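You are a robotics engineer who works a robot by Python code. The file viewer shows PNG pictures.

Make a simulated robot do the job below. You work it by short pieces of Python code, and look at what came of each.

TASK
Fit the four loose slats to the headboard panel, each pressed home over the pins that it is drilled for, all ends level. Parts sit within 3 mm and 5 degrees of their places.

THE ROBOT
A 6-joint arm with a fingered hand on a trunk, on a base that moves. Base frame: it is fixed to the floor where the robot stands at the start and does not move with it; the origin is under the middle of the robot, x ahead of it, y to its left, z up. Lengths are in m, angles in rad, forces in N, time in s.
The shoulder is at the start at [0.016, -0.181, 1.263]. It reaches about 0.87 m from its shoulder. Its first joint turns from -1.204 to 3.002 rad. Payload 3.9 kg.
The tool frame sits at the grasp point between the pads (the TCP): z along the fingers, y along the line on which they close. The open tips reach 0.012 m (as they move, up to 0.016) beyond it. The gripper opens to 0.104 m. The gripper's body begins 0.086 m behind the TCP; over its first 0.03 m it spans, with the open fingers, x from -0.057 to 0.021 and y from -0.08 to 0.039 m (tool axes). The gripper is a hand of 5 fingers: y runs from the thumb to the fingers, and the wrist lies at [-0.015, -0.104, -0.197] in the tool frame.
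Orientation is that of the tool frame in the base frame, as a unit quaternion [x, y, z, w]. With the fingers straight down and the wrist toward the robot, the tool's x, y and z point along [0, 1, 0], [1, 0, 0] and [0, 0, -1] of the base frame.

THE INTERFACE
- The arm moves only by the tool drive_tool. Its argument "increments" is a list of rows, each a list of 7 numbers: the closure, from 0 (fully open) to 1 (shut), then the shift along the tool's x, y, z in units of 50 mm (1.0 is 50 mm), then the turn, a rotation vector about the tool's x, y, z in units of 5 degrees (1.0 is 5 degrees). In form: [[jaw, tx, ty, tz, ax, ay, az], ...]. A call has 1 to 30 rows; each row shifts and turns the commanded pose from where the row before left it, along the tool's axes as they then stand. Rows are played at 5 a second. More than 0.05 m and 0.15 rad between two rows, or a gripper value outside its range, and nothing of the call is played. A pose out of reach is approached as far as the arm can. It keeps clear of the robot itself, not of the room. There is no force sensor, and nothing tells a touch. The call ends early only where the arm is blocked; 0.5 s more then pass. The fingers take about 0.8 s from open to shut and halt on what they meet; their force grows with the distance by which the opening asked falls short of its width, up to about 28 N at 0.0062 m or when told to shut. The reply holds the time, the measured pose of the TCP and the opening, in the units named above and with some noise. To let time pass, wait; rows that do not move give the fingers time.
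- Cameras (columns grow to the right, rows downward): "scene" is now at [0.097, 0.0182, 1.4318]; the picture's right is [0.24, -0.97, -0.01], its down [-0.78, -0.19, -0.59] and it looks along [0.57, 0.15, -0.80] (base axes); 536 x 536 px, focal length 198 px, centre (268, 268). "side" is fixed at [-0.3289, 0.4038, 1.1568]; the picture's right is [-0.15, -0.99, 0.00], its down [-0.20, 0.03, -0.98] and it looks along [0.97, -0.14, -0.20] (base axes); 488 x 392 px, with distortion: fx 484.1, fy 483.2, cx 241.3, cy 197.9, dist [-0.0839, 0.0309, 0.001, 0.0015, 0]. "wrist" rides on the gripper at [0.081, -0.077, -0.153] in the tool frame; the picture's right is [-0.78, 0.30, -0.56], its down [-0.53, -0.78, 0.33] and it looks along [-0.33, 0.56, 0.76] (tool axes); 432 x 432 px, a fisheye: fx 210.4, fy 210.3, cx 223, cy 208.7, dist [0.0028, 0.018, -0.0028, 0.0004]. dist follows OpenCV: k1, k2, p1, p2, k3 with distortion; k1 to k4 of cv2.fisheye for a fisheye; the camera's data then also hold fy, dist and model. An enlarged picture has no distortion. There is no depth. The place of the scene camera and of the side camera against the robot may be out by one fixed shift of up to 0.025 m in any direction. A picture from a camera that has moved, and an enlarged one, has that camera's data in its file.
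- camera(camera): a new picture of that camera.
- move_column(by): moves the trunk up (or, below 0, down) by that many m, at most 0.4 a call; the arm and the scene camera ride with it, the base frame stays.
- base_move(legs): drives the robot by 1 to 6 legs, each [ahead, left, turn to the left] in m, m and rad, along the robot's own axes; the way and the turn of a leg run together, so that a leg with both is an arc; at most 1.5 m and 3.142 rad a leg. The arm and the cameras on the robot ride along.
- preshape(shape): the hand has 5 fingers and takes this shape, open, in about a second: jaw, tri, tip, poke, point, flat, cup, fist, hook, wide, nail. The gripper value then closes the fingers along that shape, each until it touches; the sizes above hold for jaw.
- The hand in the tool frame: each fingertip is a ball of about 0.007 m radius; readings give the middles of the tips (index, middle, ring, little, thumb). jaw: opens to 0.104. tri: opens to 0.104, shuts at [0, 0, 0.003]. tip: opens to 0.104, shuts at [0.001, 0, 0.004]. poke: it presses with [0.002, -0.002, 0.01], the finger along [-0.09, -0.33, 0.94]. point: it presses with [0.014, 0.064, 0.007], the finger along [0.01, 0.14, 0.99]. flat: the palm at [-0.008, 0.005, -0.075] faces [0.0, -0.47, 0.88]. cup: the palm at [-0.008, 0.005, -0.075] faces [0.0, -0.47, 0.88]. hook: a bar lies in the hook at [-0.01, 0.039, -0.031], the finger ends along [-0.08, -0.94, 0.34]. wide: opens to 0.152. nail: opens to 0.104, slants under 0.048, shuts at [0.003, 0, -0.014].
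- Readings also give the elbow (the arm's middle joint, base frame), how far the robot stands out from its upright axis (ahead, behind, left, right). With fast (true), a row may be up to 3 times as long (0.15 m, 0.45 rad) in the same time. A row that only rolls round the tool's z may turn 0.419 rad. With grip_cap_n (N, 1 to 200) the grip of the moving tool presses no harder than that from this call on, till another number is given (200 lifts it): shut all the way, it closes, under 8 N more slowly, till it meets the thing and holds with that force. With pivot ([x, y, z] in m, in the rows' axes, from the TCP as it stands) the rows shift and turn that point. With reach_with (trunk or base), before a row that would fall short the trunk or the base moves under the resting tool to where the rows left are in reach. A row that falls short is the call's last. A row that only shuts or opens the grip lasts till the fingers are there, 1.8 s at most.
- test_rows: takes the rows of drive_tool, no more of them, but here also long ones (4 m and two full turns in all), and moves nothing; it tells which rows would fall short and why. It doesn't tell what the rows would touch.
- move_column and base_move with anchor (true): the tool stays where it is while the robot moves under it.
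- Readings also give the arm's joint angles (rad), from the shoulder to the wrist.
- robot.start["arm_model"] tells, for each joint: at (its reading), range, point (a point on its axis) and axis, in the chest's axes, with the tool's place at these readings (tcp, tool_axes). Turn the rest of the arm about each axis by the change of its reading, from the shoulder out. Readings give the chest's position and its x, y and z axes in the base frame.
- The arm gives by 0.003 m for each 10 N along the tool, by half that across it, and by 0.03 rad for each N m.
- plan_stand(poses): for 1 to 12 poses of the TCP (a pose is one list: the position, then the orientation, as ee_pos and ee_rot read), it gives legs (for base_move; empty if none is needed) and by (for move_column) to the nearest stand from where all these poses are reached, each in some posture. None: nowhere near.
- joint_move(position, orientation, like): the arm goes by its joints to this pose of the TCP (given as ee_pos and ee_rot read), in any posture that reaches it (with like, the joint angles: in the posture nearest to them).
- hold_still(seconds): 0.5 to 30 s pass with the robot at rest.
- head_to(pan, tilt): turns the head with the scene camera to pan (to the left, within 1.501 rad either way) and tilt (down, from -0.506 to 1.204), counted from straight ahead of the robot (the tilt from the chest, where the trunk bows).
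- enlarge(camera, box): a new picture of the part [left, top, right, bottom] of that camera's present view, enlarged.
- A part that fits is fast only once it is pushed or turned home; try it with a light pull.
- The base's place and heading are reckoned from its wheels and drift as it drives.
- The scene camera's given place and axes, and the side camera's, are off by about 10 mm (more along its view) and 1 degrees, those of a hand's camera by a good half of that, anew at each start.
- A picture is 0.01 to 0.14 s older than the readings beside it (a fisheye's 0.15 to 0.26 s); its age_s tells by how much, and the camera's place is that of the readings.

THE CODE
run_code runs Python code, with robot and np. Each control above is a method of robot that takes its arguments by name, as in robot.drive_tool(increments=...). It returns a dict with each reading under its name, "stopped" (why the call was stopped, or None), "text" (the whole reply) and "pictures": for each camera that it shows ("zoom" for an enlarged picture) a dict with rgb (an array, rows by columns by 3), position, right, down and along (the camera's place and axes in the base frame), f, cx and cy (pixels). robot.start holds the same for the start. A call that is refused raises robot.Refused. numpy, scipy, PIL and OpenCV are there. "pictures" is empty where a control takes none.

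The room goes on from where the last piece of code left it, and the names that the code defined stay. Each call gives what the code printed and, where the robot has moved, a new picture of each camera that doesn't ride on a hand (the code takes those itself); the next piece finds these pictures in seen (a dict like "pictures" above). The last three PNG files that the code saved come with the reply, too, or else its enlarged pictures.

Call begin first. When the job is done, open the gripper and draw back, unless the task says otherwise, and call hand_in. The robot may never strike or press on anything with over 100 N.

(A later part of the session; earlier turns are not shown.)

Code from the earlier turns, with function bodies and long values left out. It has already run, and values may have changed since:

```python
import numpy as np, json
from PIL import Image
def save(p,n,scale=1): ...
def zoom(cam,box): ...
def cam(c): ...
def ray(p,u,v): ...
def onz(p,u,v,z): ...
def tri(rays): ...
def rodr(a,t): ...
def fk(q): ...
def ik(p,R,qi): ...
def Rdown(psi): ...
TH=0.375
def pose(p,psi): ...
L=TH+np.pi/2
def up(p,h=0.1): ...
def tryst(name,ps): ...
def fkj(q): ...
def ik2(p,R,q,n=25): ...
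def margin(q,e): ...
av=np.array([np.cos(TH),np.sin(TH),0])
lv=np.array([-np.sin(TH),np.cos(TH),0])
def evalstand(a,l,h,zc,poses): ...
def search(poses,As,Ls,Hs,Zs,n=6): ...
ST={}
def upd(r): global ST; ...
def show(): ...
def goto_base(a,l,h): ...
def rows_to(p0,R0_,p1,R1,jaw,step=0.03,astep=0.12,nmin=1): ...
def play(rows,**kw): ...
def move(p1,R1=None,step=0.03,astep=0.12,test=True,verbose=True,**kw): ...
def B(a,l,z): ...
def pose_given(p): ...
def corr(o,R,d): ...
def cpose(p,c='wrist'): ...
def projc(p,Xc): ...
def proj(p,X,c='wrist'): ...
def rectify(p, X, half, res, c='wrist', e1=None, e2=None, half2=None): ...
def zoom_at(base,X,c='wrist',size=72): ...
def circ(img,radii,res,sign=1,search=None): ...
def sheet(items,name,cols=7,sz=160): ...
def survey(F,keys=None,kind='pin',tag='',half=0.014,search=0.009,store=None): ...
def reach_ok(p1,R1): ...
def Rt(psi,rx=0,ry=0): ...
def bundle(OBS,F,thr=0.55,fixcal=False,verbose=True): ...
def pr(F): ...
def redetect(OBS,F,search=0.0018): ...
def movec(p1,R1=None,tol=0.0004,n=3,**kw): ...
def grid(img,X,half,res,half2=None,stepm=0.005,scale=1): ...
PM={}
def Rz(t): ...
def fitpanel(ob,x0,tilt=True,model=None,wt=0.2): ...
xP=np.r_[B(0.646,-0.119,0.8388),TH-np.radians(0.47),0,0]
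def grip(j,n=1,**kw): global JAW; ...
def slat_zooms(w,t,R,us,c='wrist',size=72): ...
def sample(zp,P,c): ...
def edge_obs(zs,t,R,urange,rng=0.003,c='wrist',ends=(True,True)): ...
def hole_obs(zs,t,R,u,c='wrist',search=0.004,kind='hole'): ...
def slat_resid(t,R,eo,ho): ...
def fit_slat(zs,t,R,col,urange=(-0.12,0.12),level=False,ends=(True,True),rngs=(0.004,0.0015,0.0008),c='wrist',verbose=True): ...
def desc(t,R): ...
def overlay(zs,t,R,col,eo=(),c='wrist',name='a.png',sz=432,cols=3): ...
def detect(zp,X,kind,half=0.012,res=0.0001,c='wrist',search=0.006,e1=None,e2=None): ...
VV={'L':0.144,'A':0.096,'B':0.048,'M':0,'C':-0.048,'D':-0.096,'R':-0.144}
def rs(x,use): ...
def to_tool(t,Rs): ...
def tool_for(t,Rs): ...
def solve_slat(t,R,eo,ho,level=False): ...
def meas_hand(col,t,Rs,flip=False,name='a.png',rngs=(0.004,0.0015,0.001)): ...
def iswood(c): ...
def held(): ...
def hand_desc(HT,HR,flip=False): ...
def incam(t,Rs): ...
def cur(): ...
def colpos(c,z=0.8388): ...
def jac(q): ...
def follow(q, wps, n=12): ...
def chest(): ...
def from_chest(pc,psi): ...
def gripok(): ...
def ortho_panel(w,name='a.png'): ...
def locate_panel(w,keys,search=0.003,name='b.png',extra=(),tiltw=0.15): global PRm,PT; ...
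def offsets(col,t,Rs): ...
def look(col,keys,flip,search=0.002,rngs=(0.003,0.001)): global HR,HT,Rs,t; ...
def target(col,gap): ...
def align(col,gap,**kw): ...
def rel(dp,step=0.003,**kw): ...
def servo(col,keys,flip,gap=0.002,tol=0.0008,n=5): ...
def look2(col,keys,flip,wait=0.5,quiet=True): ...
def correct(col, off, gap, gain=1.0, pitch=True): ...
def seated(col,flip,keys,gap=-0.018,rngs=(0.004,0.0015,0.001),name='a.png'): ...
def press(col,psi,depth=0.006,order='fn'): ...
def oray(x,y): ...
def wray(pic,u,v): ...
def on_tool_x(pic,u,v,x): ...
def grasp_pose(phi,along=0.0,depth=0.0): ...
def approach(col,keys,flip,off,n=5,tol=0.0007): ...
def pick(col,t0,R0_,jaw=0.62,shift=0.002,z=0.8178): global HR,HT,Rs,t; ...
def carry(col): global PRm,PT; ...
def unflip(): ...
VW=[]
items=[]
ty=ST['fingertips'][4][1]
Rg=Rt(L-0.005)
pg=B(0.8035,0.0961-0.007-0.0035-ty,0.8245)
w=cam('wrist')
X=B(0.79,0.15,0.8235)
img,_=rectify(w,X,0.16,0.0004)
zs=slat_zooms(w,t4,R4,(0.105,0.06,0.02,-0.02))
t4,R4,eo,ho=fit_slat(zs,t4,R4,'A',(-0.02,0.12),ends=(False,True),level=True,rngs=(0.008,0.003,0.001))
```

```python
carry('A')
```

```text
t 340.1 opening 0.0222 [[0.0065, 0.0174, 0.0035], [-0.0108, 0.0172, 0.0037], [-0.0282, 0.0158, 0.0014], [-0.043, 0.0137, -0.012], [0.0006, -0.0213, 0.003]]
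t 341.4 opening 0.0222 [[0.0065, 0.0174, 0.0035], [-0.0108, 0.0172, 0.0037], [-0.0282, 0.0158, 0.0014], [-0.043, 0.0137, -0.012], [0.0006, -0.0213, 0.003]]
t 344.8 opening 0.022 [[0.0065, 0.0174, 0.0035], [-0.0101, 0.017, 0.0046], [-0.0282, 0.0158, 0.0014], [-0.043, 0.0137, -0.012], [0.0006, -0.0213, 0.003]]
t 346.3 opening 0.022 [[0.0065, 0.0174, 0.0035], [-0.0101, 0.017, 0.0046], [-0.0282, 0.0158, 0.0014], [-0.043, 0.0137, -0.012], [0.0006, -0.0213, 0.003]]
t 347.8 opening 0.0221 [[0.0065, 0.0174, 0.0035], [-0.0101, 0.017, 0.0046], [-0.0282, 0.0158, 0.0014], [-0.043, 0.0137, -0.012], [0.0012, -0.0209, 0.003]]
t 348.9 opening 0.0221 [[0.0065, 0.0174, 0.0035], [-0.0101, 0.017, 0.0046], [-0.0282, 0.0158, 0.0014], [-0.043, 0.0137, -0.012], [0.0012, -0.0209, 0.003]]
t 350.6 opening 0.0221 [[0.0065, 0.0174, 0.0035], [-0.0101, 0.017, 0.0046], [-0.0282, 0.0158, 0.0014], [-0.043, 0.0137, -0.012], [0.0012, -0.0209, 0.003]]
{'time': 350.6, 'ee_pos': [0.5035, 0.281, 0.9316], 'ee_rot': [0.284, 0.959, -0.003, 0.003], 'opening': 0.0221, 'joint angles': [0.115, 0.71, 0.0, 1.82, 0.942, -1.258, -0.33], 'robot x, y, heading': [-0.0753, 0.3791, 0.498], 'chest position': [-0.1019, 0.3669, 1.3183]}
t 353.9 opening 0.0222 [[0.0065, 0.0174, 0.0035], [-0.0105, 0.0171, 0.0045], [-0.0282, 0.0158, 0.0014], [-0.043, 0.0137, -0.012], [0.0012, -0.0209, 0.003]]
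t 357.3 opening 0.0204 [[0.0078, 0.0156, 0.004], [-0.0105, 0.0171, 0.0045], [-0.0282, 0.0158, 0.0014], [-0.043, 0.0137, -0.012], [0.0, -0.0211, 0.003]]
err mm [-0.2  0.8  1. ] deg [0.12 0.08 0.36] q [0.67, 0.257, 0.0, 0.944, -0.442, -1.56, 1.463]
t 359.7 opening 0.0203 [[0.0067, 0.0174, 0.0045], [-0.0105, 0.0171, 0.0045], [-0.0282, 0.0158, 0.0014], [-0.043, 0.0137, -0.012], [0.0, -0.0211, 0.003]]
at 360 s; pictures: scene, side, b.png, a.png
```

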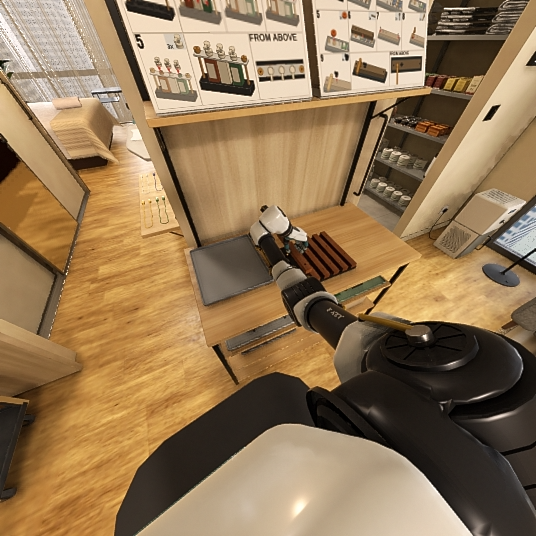

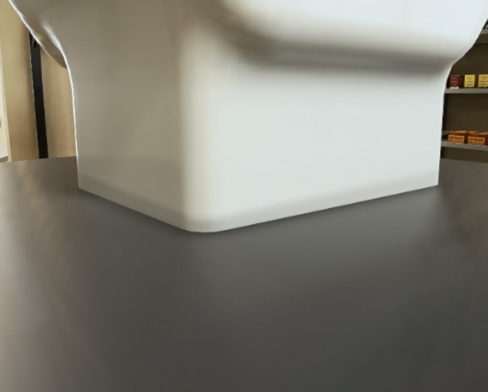

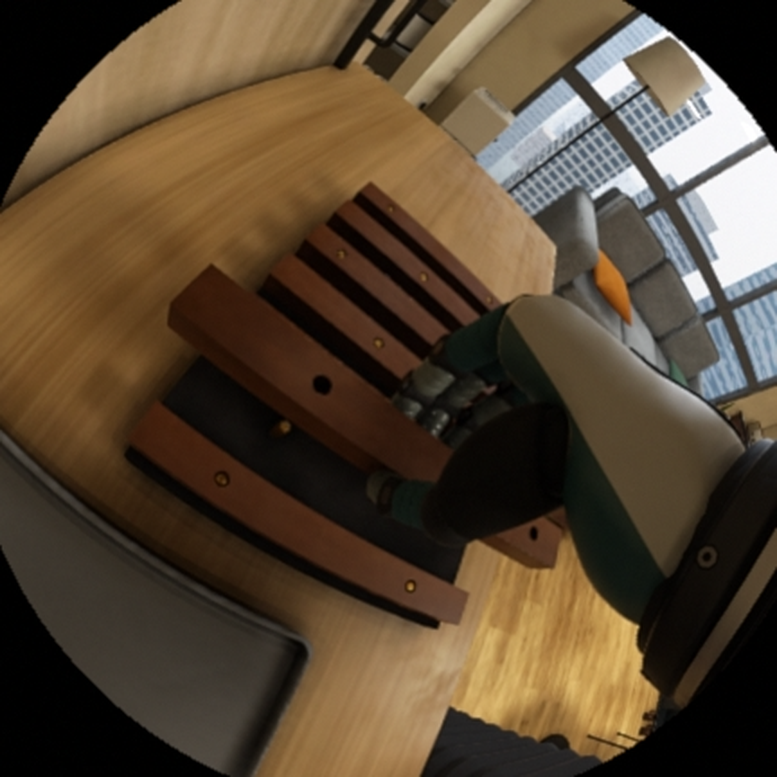

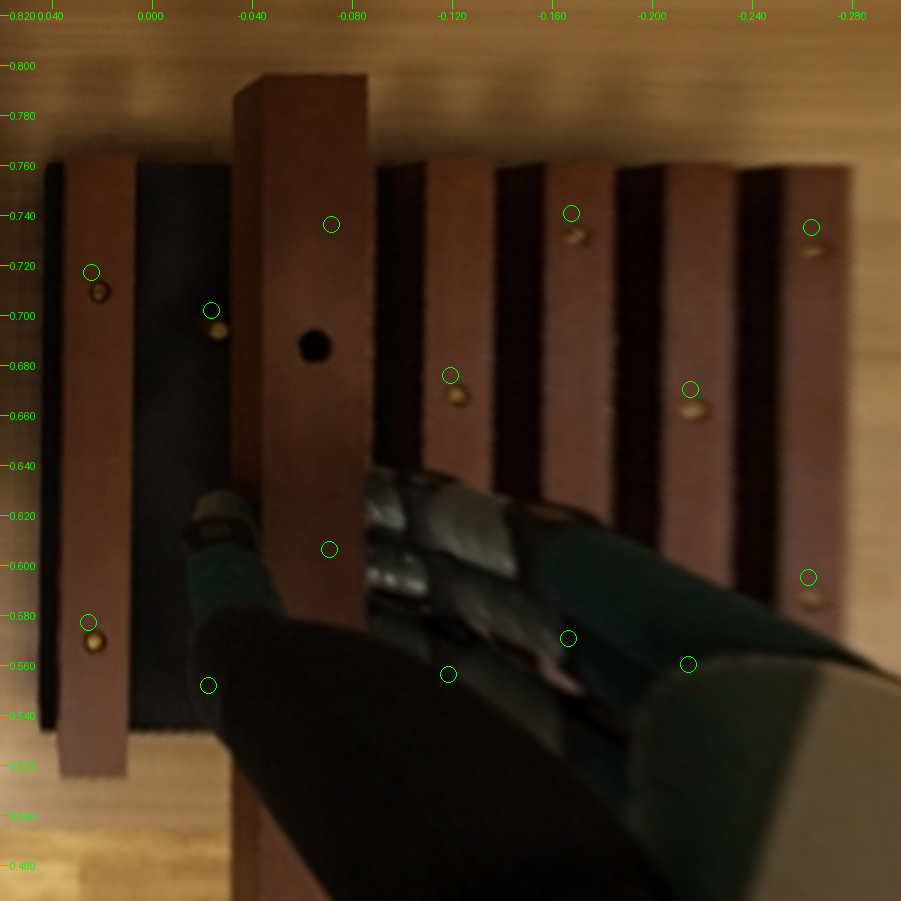

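```python
PT,PRm=xP[:3]-0.008*av-0.0025*lv,Rz(xP[3]-0.003)
KA=['Ln','Lf','Mf','Cf','Bf','Df']
off=look2('A',KA,True,quiet=False)
align('A',0.02,step=0.01,verbose=False); off=look2('A',KA,True)
ok,off=approach('A',KA,True,off,n=6)
if ok:
    rel([0,0,-(off[:,2].mean()+0.005)],step=0.002); off=look2('A',KA,True,quiet=False)
```

```text
A {'topl': 24, 'botl': 21, 'topr': 14, 'end-1': 3, 'end1': 3} holes [(0.87, np.float64(4.3)), (0.87, np.float64(4.3))] med|r| 0.038 max 1.18 hole res [ 0.02 -0.01 -0.01  0.02 -0.03  0.02]
360.7 tool mm [-9.   -1.66 -5.89] rot deg (tool xyz) [0.14 0.8  3.89] open 0.0203
panel a 0.6375 l -0.1218 z 0.8384 yaw -0.69 pitch(far up) 0.05 roll(left up) 0.14 | pins {'Ln': 0.05, 'Lf': 0.06, 'Mf': 0.27, 'Cf': 0.2, 'Df': 0.03} edges 74 med 0.03
    hole-pin mm (u,v,gap): near [ 7.89  2.92 55.86] far [ 7.87  4.83 56.98] roll 0.17
  ee_pos minus camera-derived [0.4 0.7 0.2]
362.4 tool mm [-9.01 -1.69 -5.92] rot deg (tool xyz) [0.17 0.81 3.9 ] open 0.0203 | pins 6
    hole-pin mm (u,v,gap): near [-0.19  0.72 17.68] far [-0.19 -0.02 17.5 ] roll 0.00
  ee_pos minus camera-derived [ 1.5 -0.2  1.1]
363.7 tool mm [-9.14 -1.67 -5.9 ] rot deg (tool xyz) [0.18 0.72 3.76] open 0.0203 | pins 6
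    hole-pin mm (u,v,gap): near [ 0.31 -1.53 10.14] far [ 0.3  -0.61  9.7 ] roll 0.06
    cmd mm [-0.26  0.91 -7.92] yaw -0.30 pitch 0.00
364.9 tool mm [-9.26 -1.65 -5.91] rot deg (tool xyz) [0.17 0.66 3.65] open 0.0203 | pins 6
    hole-pin mm (u,v,gap): near [ 0.11 -0.34  2.24] far [ 0.11 -0.48  1.6 ] roll 0.11
aligned
A {'topl': 25, 'botl': 21, 'topr': 21, 'end-1': 3, 'end1': 3} holes [(0.86, np.float64(4.3)), (0.85, np.float64(4.3))] med|r| 0.014 max 0.23 hole res [ 0.    0.01 -0.02  0.01 -0.03  0.02]
366.4 tool mm [-9.29 -1.64 -5.89] rot deg (tool xyz) [0.22 0.69 3.67] open 0.0203
panel a 0.6368 l -0.1231 z 0.8393 yaw -0.75 pitch(far up) 0.11 roll(left up) 0.06 | pins {'Ln': 0.06, 'Lf': 0.07, 'Mf': 0.04, 'Cf': 0.03, 'Bf': 0.07, 'Df': 0.03} edges 70 med 0.02
    hole-pin mm (u,v,gap): near [-0.33 -0.04 -5.74] far [-0.33 -0.24 -6.33] roll 0.12
at 366 s; pictures: scene, side, a.png, b.png
```

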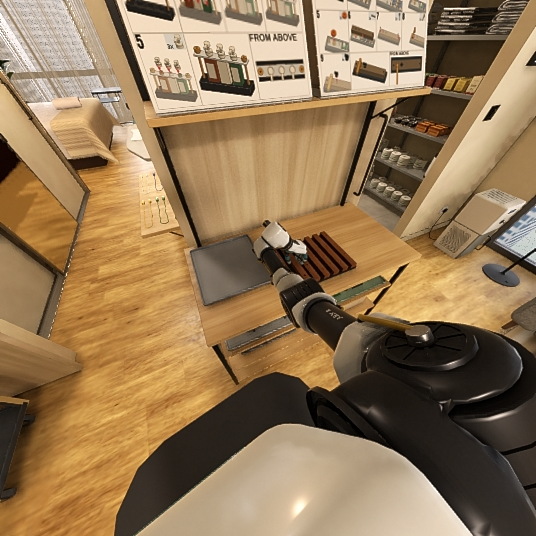

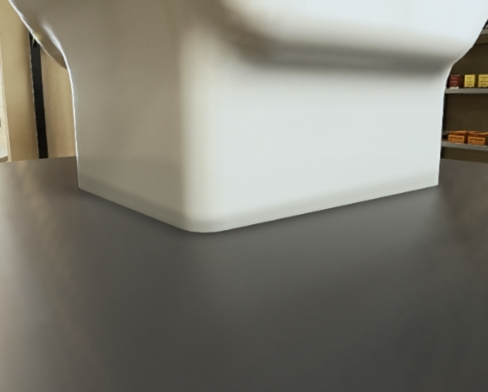

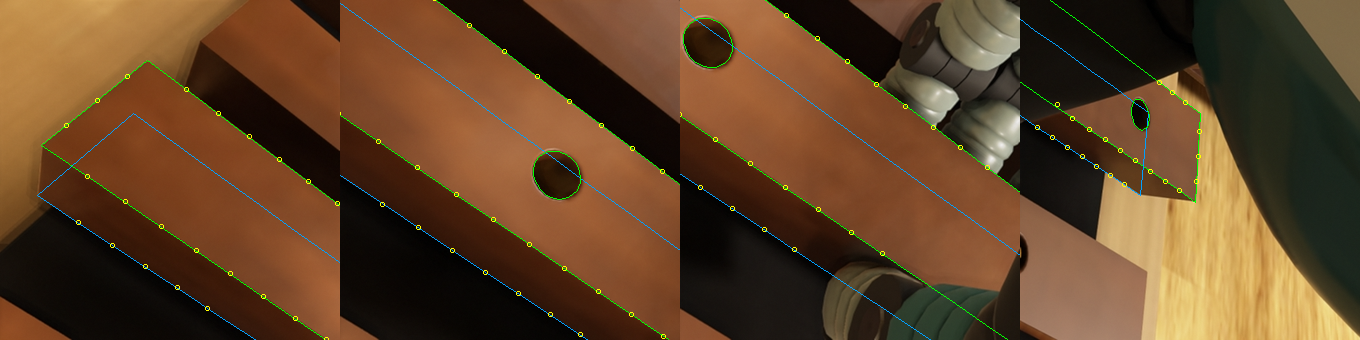

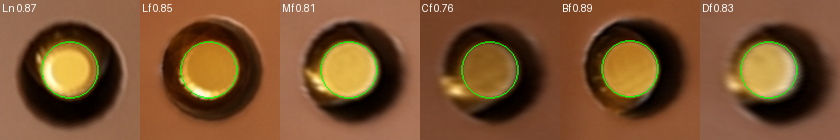

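```python
correct('A',off,-0.012,gain=0.5); off=look2('A',KA,True)
assert off[:,2].max()<-0.008
grip(0.68,3)
rel([0,0,0.035],step=0.008); upd(robot.hold_still(seconds=0.5))
off=seated('A',True,KA,gap=-0.018)
ps=[(PT+PRm@PM[k]+[0,0,0.008],L) for k in ('An','Af','Bn','Bf','Cn','Cf','Dn','Df')]
search(ps,(0.07,0.10),(-0.02,0.04,0.1),(0.45,0.6,0.75),(1.26,1.318),6)
```

```text
cmd mm [ 0.16  0.07 -5.96] yaw 0.00 pitch 0.00
367.6 tool mm [-9.36 -1.64 -5.93] rot deg (tool xyz) [0.2  0.72 3.63] open 0.0203 | pins 6
    hole-pin mm (u,v,gap): near [ -0.15   0.49 -11.11] far [ -0.15   0.36 -11.71] roll 0.05
jaw 0.68 opening 0.0327 [[0.0057, 0.0244, 0.0038], [-0.011, 0.0223, 0.0035], [-0.0277, 0.0247, 0.0001], [-0.0432, 0.0258, -0.012], [-0.0004, -0.0249, 0.0031]]
panel a 0.6383 l -0.1226 z 0.8390 yaw -0.70 pitch(far up) 0.08 roll(left up) 0.09 | pins {'Ln': 0.04, 'Lf': 0.07, 'Mf': 0.32, 'Cf': 0.09, 'Bf': 0.05, 'Df': 0.05} edges 71 med 0.04
A {'topl': 23, 'botl': 23, 'topr': 24, 'end-1': 3, 'end1': 3} holes [(0.86, np.float64(4.3))] med|r| 0.066 max 0.46 hole res [ 0.07 -0.01  0.  ]
hole-pin mm (u,v,gap): near [  0.52   0.02 -19.55] far [  0.52   0.1  -19.42] roll -0.60
(0.51, 0.07, -0.02, 0.6, 1.318, array([0.61, 0.59, 0.73, 0.59, 0.69, 0.52, 0.51, 0.75]))
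(0.46, 0.1, 0.04, 0.45, 1.318, array([0.58, 0.5 , 0.62, 0.51, 0.72, 0.46, 0.69, 0.59]))
(0.45, 0.1, -0.02, 0.45, 1.318, array([0.45, 0.51, 0.52, 0.53, 0.66, 0.5 , 0.67, 0.58]))
(0.38, 0.07, 0.04, 0.45, 1.26, array([0.5 , 0.4 , 0.53, 0.42, 0.7 , 0.38, 0.67, 0.48]))
(0.35, 0.07, -0.02, 0.45, 1.26, array([0.35, 0.41, 0.42, 0.44, 0.63, 0.41, 0.64, 0.48]))
(0.34, 0.1, -0.02, 0.45, 1.26, array([0.34, 0.39, 0.44, 0.41, 0.52, 0.4 , 0.54, 0.57]))
at 371 s; pictures: scene, side, b.png, a.png
```

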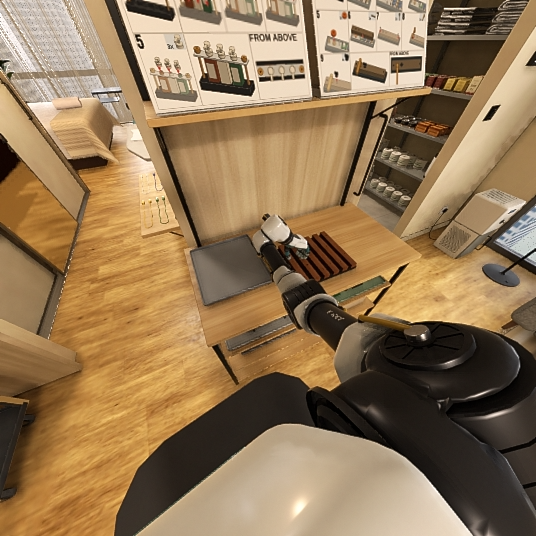

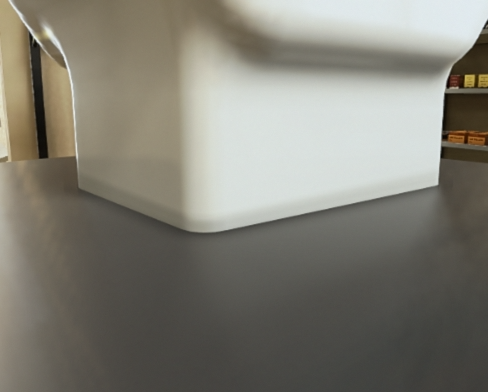

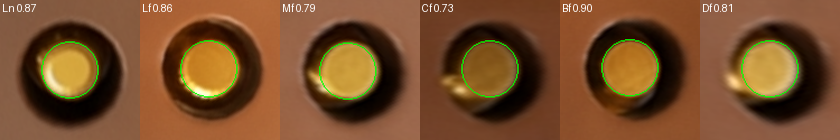

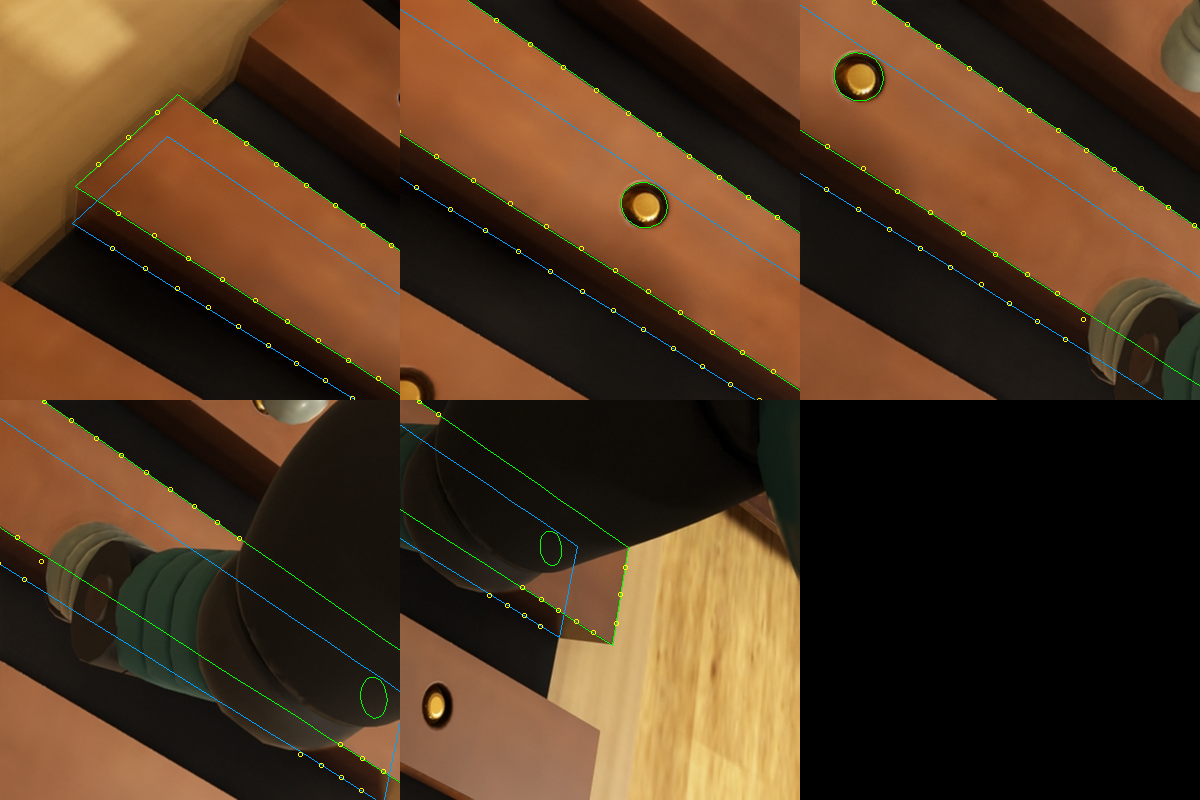

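```python
unflip()
goto_base(0.085,0.02,0.52); show()
upd(robot.head_to(pan=-0.7,tilt=0.9))
grip(0.94,3)
p1,R1=B(0.68,-0.06,0.92),Rt(L); assert reach_ok(p1,R1); move(p1,R1); upd(robot.hold_still(seconds=0.5))
w=cam('wrist'); ortho_panel(w); save(w,'c.png',1.6)
```

```text
jaw 0.55 opening 0.0452 [[0.0061, 0.0305, 0.0041], [-0.0112, 0.0295, 0.0047], [-0.0277, 0.0312, 0.0001], [-0.0417, 0.0327, -0.0116], [0.0001, -0.031, 0.0034]]
{'time': 383.7, 'ee_pos': [0.6436, 0.2153, 0.9504], 'ee_rot': [0.037, 0.999, 0.0, -0.001], 'opening': 0.0452, 'joint angles': [0.278, 0.574, 0.0, 1.768, 0.901, -1.428, -0.44], 'robot x, y, heading': [0.0727, 0.0428, 0.896], 'chest position': [0.0592, 0.0161, 1.3194]}
jaw 0.94 opening 0.0045 [[0.0062, 0.0093, 0.0035], [-0.0108, 0.0104, 0.0044], [-0.0282, 0.0098, 0.0012], [-0.0422, 0.0115, -0.0121], [0.0003, -0.0116, 0.0035]]
err mm [-0.1  0.2  0.3] deg [-0.    0.09  0.23] q [0.389, 0.611, 0.0, 1.497, 1.161, -1.567, -1.005]
at 388 s; pictures: scene, side, a.png, c.png
```

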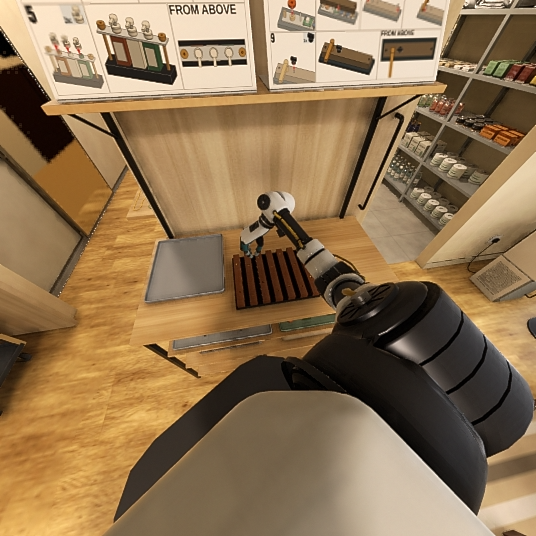

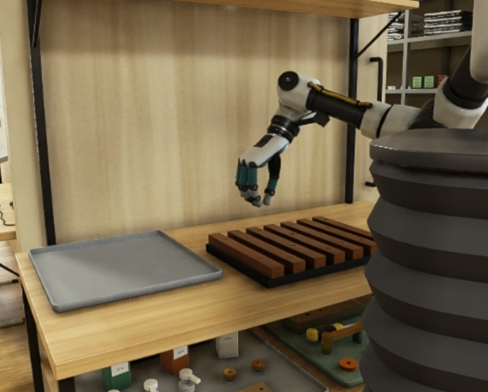

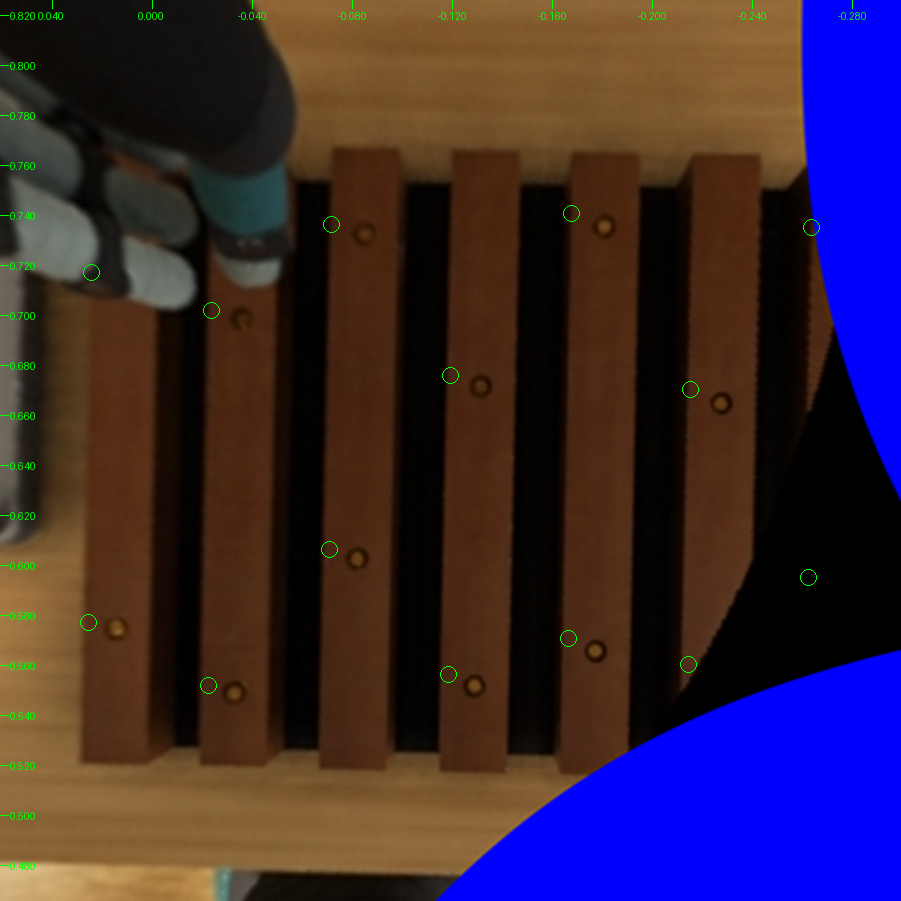

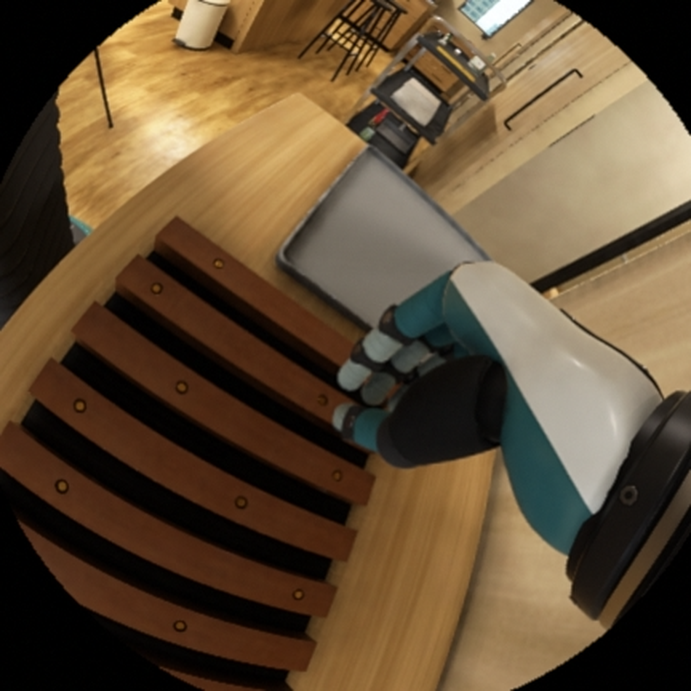

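```python
PT,PRm=xP[:3]-0.0045*av-0.0118*lv,Rz(xP[3]-0.013)
locate_panel(w,['Ln','An','Bn','Bf','Mn','Mf','Cn','Cf','Df'],0.004)
yawP=np.arctan2(PRm[1,0],PRm[0,0])
PICS=[]
press('A',yawP+np.pi/2,order='fn'); press('B',yawP+np.pi/2,order='nf'); press('C',yawP+np.pi/2,order='fn')
sheet(PICS,'c.png',cols=3,sz=350)
rel([0,0,0.03],step=0.01)
save(zoom('side',[200,185,380,320]),'a.png',2)
```

```text
panel a 0.6418 l -0.1306 z 0.8384 yaw -1.20 pitch(far up) -0.05 roll(left up) -0.15 | pins {'Ln': 0.05, 'An': 0.02, 'Bn': 0.04, 'Bf': 0.06, 'Mn': 0.05, 'Mf': 0.05, 'Cn': 0.09, 'Cf': 0.01, 'Df': 0.03} edges 89 med 0.03
Af aimed z 0.8434 reached 0.8522 (contact 0.8494) xy err [-1.4 -0.8] [[0.0063, 0.0092, 0.0034], [-0.0108, 0.0104, 0.0044], [-0.0282, 0.0098, 0.0012], [-0.0422, 0.0115, -0.0121], [0.0003, -0.0116, 0.0035]]
An aimed z 0.8434 reached 0.8528 (contact 0.8494) xy err [0.2 0.8] [[0.006, 0.01, 0.0042], [-0.0108, 0.0104, 0.0044], [-0.0282, 0.0098, 0.0012], [-0.0422, 0.0115, -0.0121], [-0.0005, -0.011, 0.0032]]
Bn aimed z 0.8434 reached 0.8509 (contact 0.8494) xy err [ 2.1 -0.1] [[0.0059, 0.0099, 0.0039], [-0.0108, 0.0104, 0.0044], [-0.0282, 0.0098, 0.0012], [-0.0422, 0.0115, -0.0121], [-0.0007, -0.0106, 0.004]]
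Bf aimed z 0.8434 reached 0.8514 (contact 0.8494) xy err [ 1.4 -2.1] [[0.0061, 0.0072, 0.0031], [-0.0112, 0.0081, 0.0026], [-0.0282, 0.0098, 0.0012], [-0.0422, 0.0115, -0.0121], [-0.0001, -0.0076, 0.0022]]
Cf aimed z 0.8434 reached 0.8512 (contact 0.8494) xy err [0.7 3.9] [[0.0062, 0.0097, 0.0045], [-0.0108, 0.009, 0.0044], [-0.0282, 0.0098, 0.0012], [-0.0422, 0.0115, -0.0121], [0.0012, -0.0103, 0.0034]]
Cn aimed z 0.8434 reached 0.8520 (contact 0.8494) xy err [1.8 1. ] [[0.0063, 0.0106, 0.0033], [-0.0105, 0.0099, 0.0033], [-0.0282, 0.0098, 0.0012], [-0.0422, 0.0115, -0.0121], [-0.0002, -0.0099, 0.0027]]
at 431 s; pictures: scene, side, b.png, c.png, a.png
```

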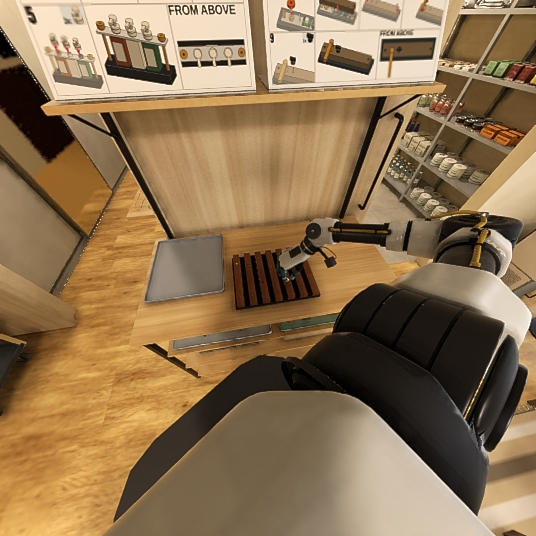

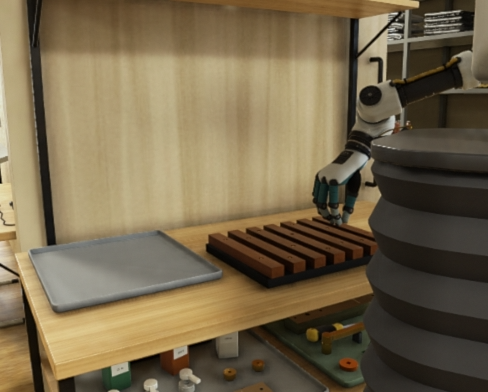

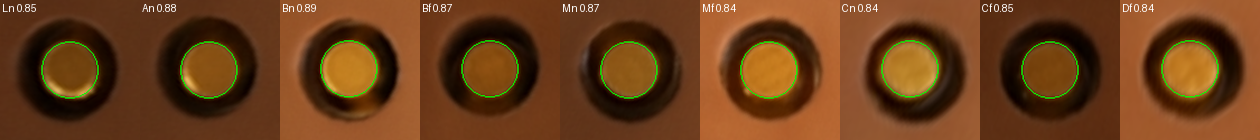

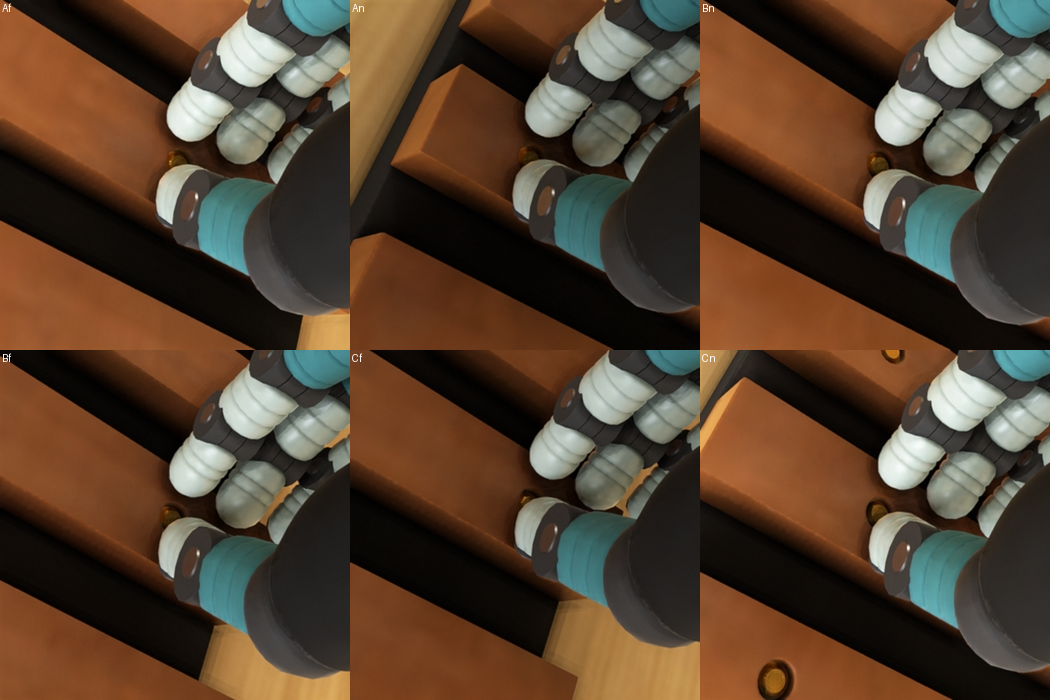

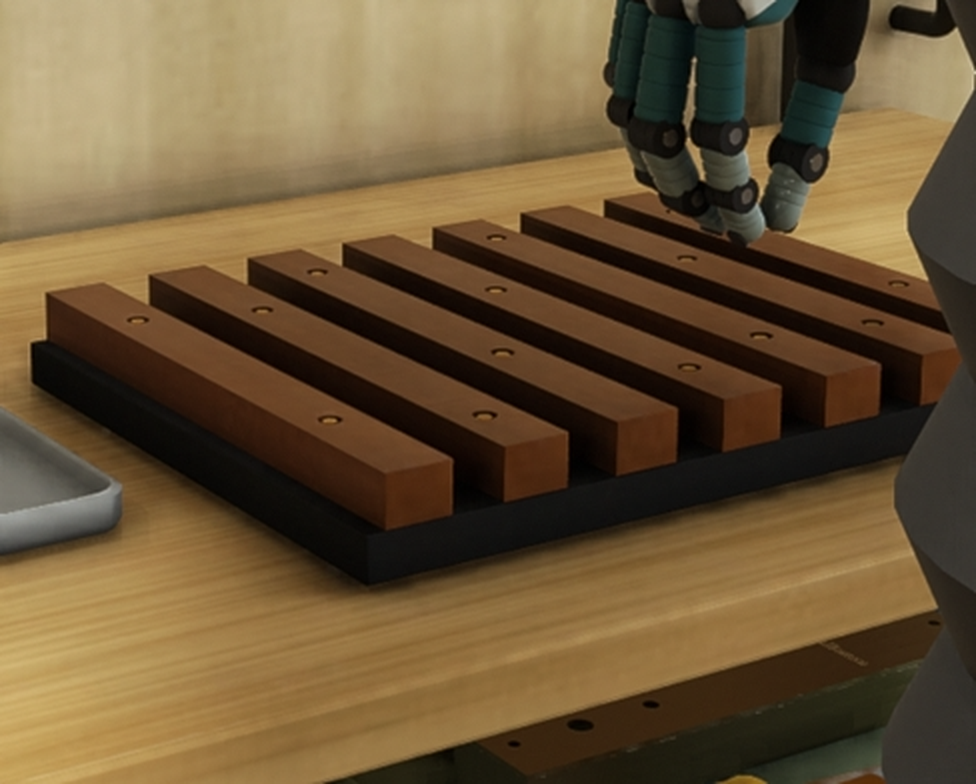

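```python
def pulltest(col,keys):
    Rg=Rdown(yawP+np.pi/2)
    c=PT+PRm@np.array([0.0,VV[col],0])
    move(c+[0,0,0.04],Rg,step=0.02,verbose=False); grip(0.66,2)
    move(c+[0,0,0.016],Rg,step=0.01,verbose=False); upd(robot.hold_still(seconds=0.5))
    locate_panel(cam('wrist'),keys,0.0045,name=None)
    c=PT+PRm@np.array([0.0,VV[col],0])
    move(c+[0,0,-0.002],Rg,step=0.004); upd(robot.hold_still(seconds=0.5))
    grip(1.0,5,grip_cap_n=3)
    ims=[]
    X=PT+PRm@PM[col+'n']; ims.append(('gripped',Image.fromarray(zoom_at(cam('wrist'),X)['rgb'])))
    rel([0,0,0.004],step=0.001); upd(robot.hold_still(seconds=0.6)); print(ST['opening'],ST['fingertips'])
    ims.append(('pulled',Image.fromarray(zoom_at(cam('wrist'),X)['rgb'])))
    off=seated(col,False,keys,gap=-0.018)
    sheet(ims,'c.png',cols=2,sz=432)
    return off
off=pulltest('B',['Mn','Mf','Cn','Ln','An'])
save(zoom('side',[200,185,380,320]),'b.png',2)
```

```text
jaw 0.66 opening 0.0324 [[0.0052, 0.0256, 0.0039], [-0.0099, 0.0244, 0.0042], [-0.0275, 0.0254, 0.0007], [-0.0433, 0.0266, -0.0125], [0.0, -0.0247, 0.0034]]
panel a 0.6427 l -0.1318 z 0.8392 yaw -1.26 pitch(far up) -0.06 roll(left up) -0.12 | pins {'Mn': 0.03, 'Mf': 0.03, 'Cn': 0.07, 'Ln': 0.06, 'An': 0.03} edges 34 med 0.01
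err mm [-1.1  1.2  6.7] deg [ 0.77 -0.09  0.13] q [0.199, 0.614, 0.0, 1.489, 1.183, -1.381, -1.103]
jaw 1.0 opening 0.023 [[0.006, 0.0166, 0.0035], [-0.0118, 0.0176, 0.003], [-0.0281, 0.018, 0.0011], [-0.0428, 0.0159, -0.0123], [-0.0004, -0.0212, 0.003]]
0.0227 [[0.0058, 0.0179, 0.0045], [-0.0104, 0.018, 0.004], [-0.0281, 0.018, 0.0011], [-0.0428, 0.0159, -0.0123], [-0.0004, -0.0212, 0.003]]
panel a 0.6424 l -0.1313 z 0.8399 yaw -1.13 pitch(far up) -0.01 roll(left up) -0.12 | pins {'Mn': 0.05, 'Mf': 0.03, 'Cn': 0.04, 'Ln': 0.06, 'An': 0.09} edges 32 med 0.02
B {'topl': 22, 'topr': 23, 'botr': 20, 'end-1': 3, 'end1': 3} holes [(0.79, np.float64(4.3))] med|r| 0.047 max 1.11 hole res [0.02 0.02 0.01]
hole-pin mm (u,v,gap): near [ -0.13   0.3  -19.69] far [ -0.13   0.15 -19.3 ] roll 0.90
at 441 s; pictures: scene, side, a.png, c.png, b.png
```

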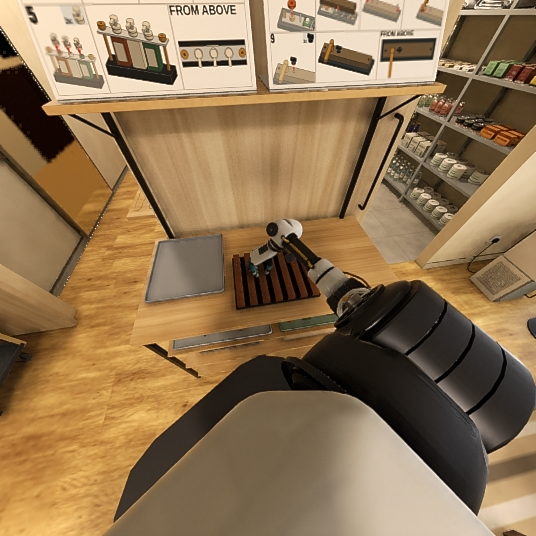

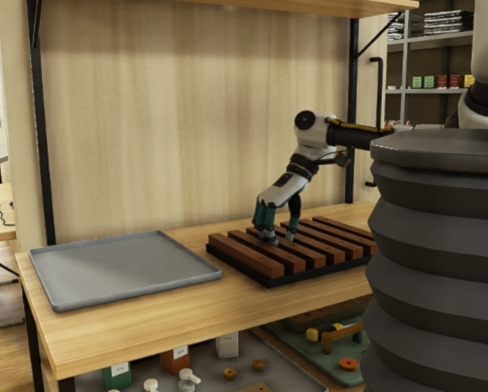

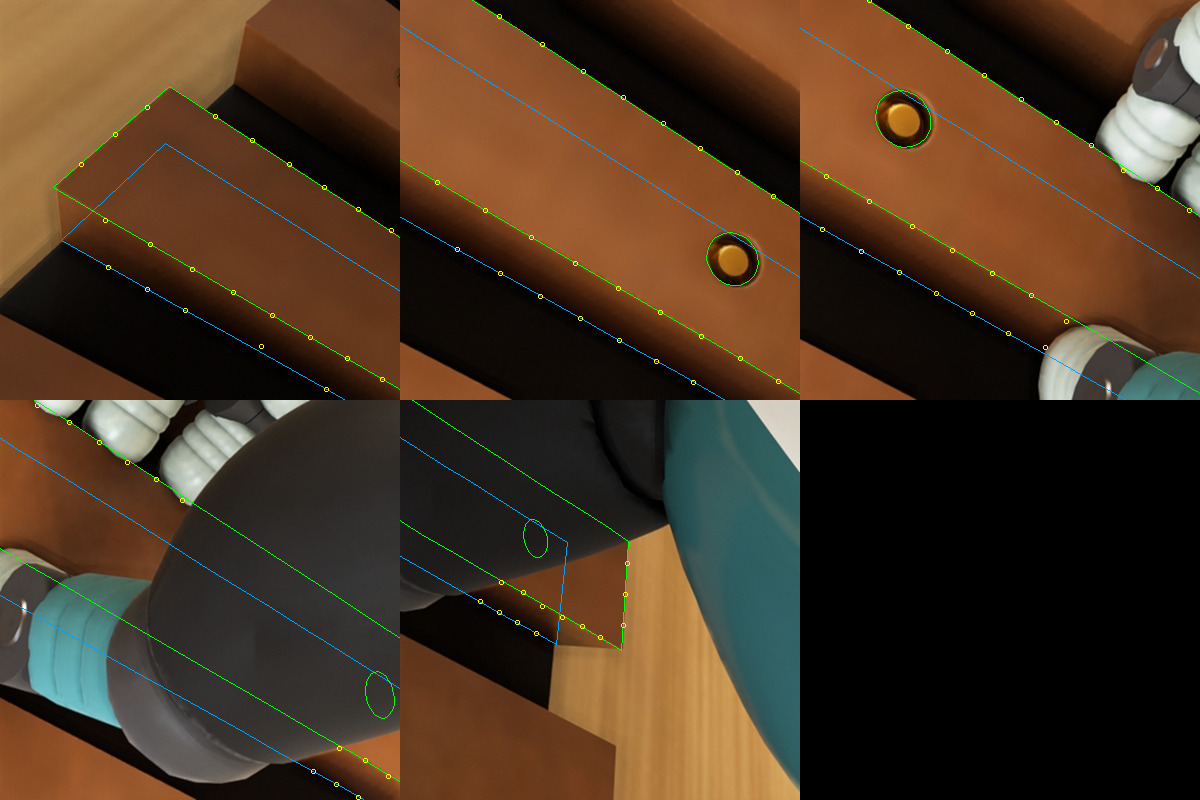

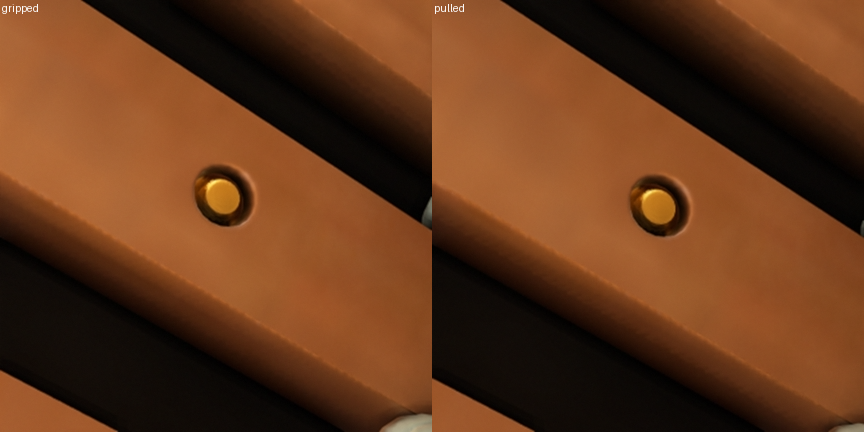

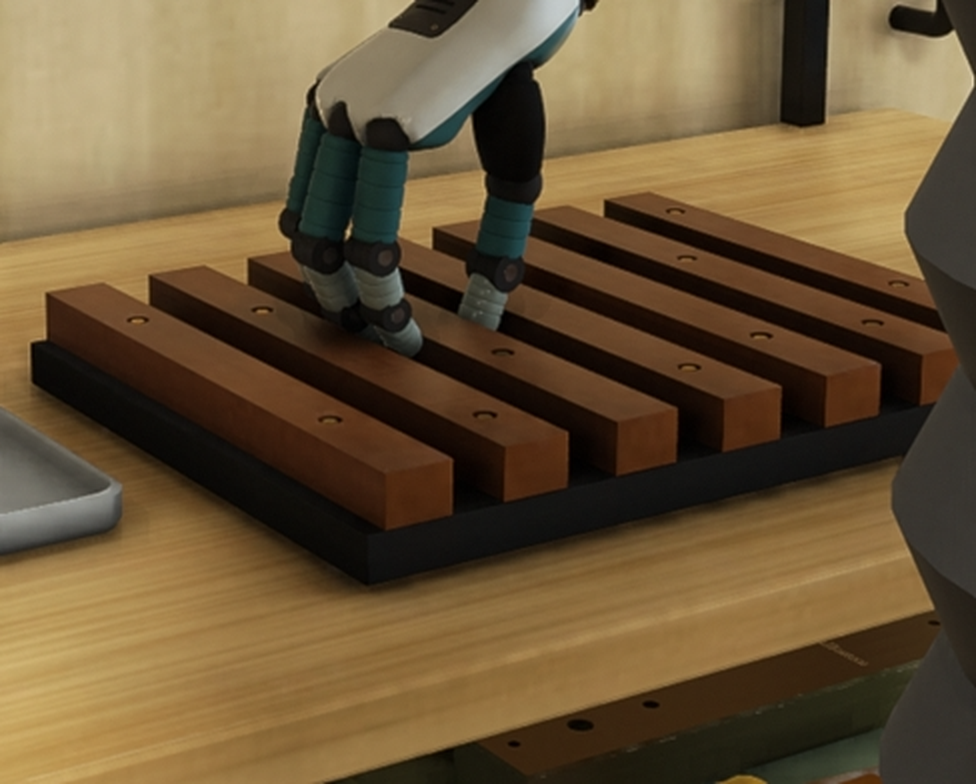

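```python
print('tcp above top',cur()[0][2]-PT[2],ST['ee_pos'][2]-PT[2])
grip(0.73,3,grip_cap_n=3)
c=PT+PRm@np.array([0.0,VV['B'],0]); Rg=Rdown(yawP+np.pi/2)
move(c+[0,0,-0.001],Rg,step=0.002); upd(robot.hold_still(seconds=0.5))
grip(1.0,4,grip_cap_n=5)
keys=['Mn','Mf','Cn','Ln','An']
off=seated('B',False,keys,gap=-0.0197); print('tcp above top',cur()[0][2]-PT[2])
rel([0,0,0.004],step=0.001); upd(robot.hold_still(seconds=0.6)); print(ST['opening'],ST['fingertips'])
off=seated('B',False,keys,gap=-0.018); print('tcp above top',cur()[0][2]-PT[2])
save(zoom('side',[200,185,380,320]),'c.png',2)
```

```text
tcp above top 0.00219359365700611 0.0022772422017645066
jaw 0.73 opening 0.0269 [[0.0061, 0.02, 0.0043], [-0.0113, 0.0196, 0.0031], [-0.0279, 0.0205, 0.0011], [-0.0434, 0.0178, -0.0112], [-0.0003, -0.0232, 0.0031]]
err mm [ 0.9 -0.1  1.7] deg [ 0.01 -0.08 -0.31] q [0.204, 0.609, 0.0, 1.484, 1.164, -1.389, -1.093]
jaw 1.0 opening 0.0213 [[0.0062, 0.0178, 0.0048], [-0.0107, 0.0196, 0.0027], [-0.0279, 0.0197, 0.0012], [-0.0418, 0.0158, -0.0127], [0.0001, -0.0201, 0.0042]]
panel a 0.6417 l -0.1308 z 0.8384 yaw -1.22 pitch(far up) -0.10 roll(left up) -0.08 | pins {'Mn': 0.05, 'Mf': 0.04, 'Cn': 0.06, 'Ln': 0.07, 'An': 0.07} edges 33 med 0.02
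B {'topl': 22, 'topr': 23, 'botr': 18, 'end-1': 3, 'end1': 3} holes [(0.8, np.float64(4.3))] med|r| 0.053 max 1.06 hole res [0.01 0.05 0.03]
hole-pin mm (u,v,gap): near [ -0.15   0.32 -19.75] far [ -0.15   0.07 -19.27] roll 0.83
tcp above top 0.002026643985312826
0.0209 [[0.0062, 0.0178, 0.0048], [-0.0107, 0.0196, 0.0027], [-0.0279, 0.0197, 0.0012], [-0.0418, 0.0158, -0.0127], [0.0001, -0.0201, 0.0042]]
panel a 0.6411 l -0.1312 z 0.8392 yaw -1.17 pitch(far up) -0.14 roll(left up) -0.11 | pins {'Mn': 0.05, 'Mf': 0.02, 'Cn': 0.04, 'Ln': 0.07, 'An': 0.07} edges 33 med 0.03
B {'topl': 22, 'topr': 22, 'botr': 20, 'end-1': 3, 'end1': 3} holes [(0.8, np.float64(4.3))] med|r| 0.045 max 0.89 hole res [0.   0.05 0.03]
hole-pin mm (u,v,gap): near [ -0.12   0.28 -19.65] far [ -0.12   0.09 -19.18] roll 0.79
tcp above top 0.0027704575144361643
at 447 s; pictures: scene, side, b.png, a.png, c.png
```

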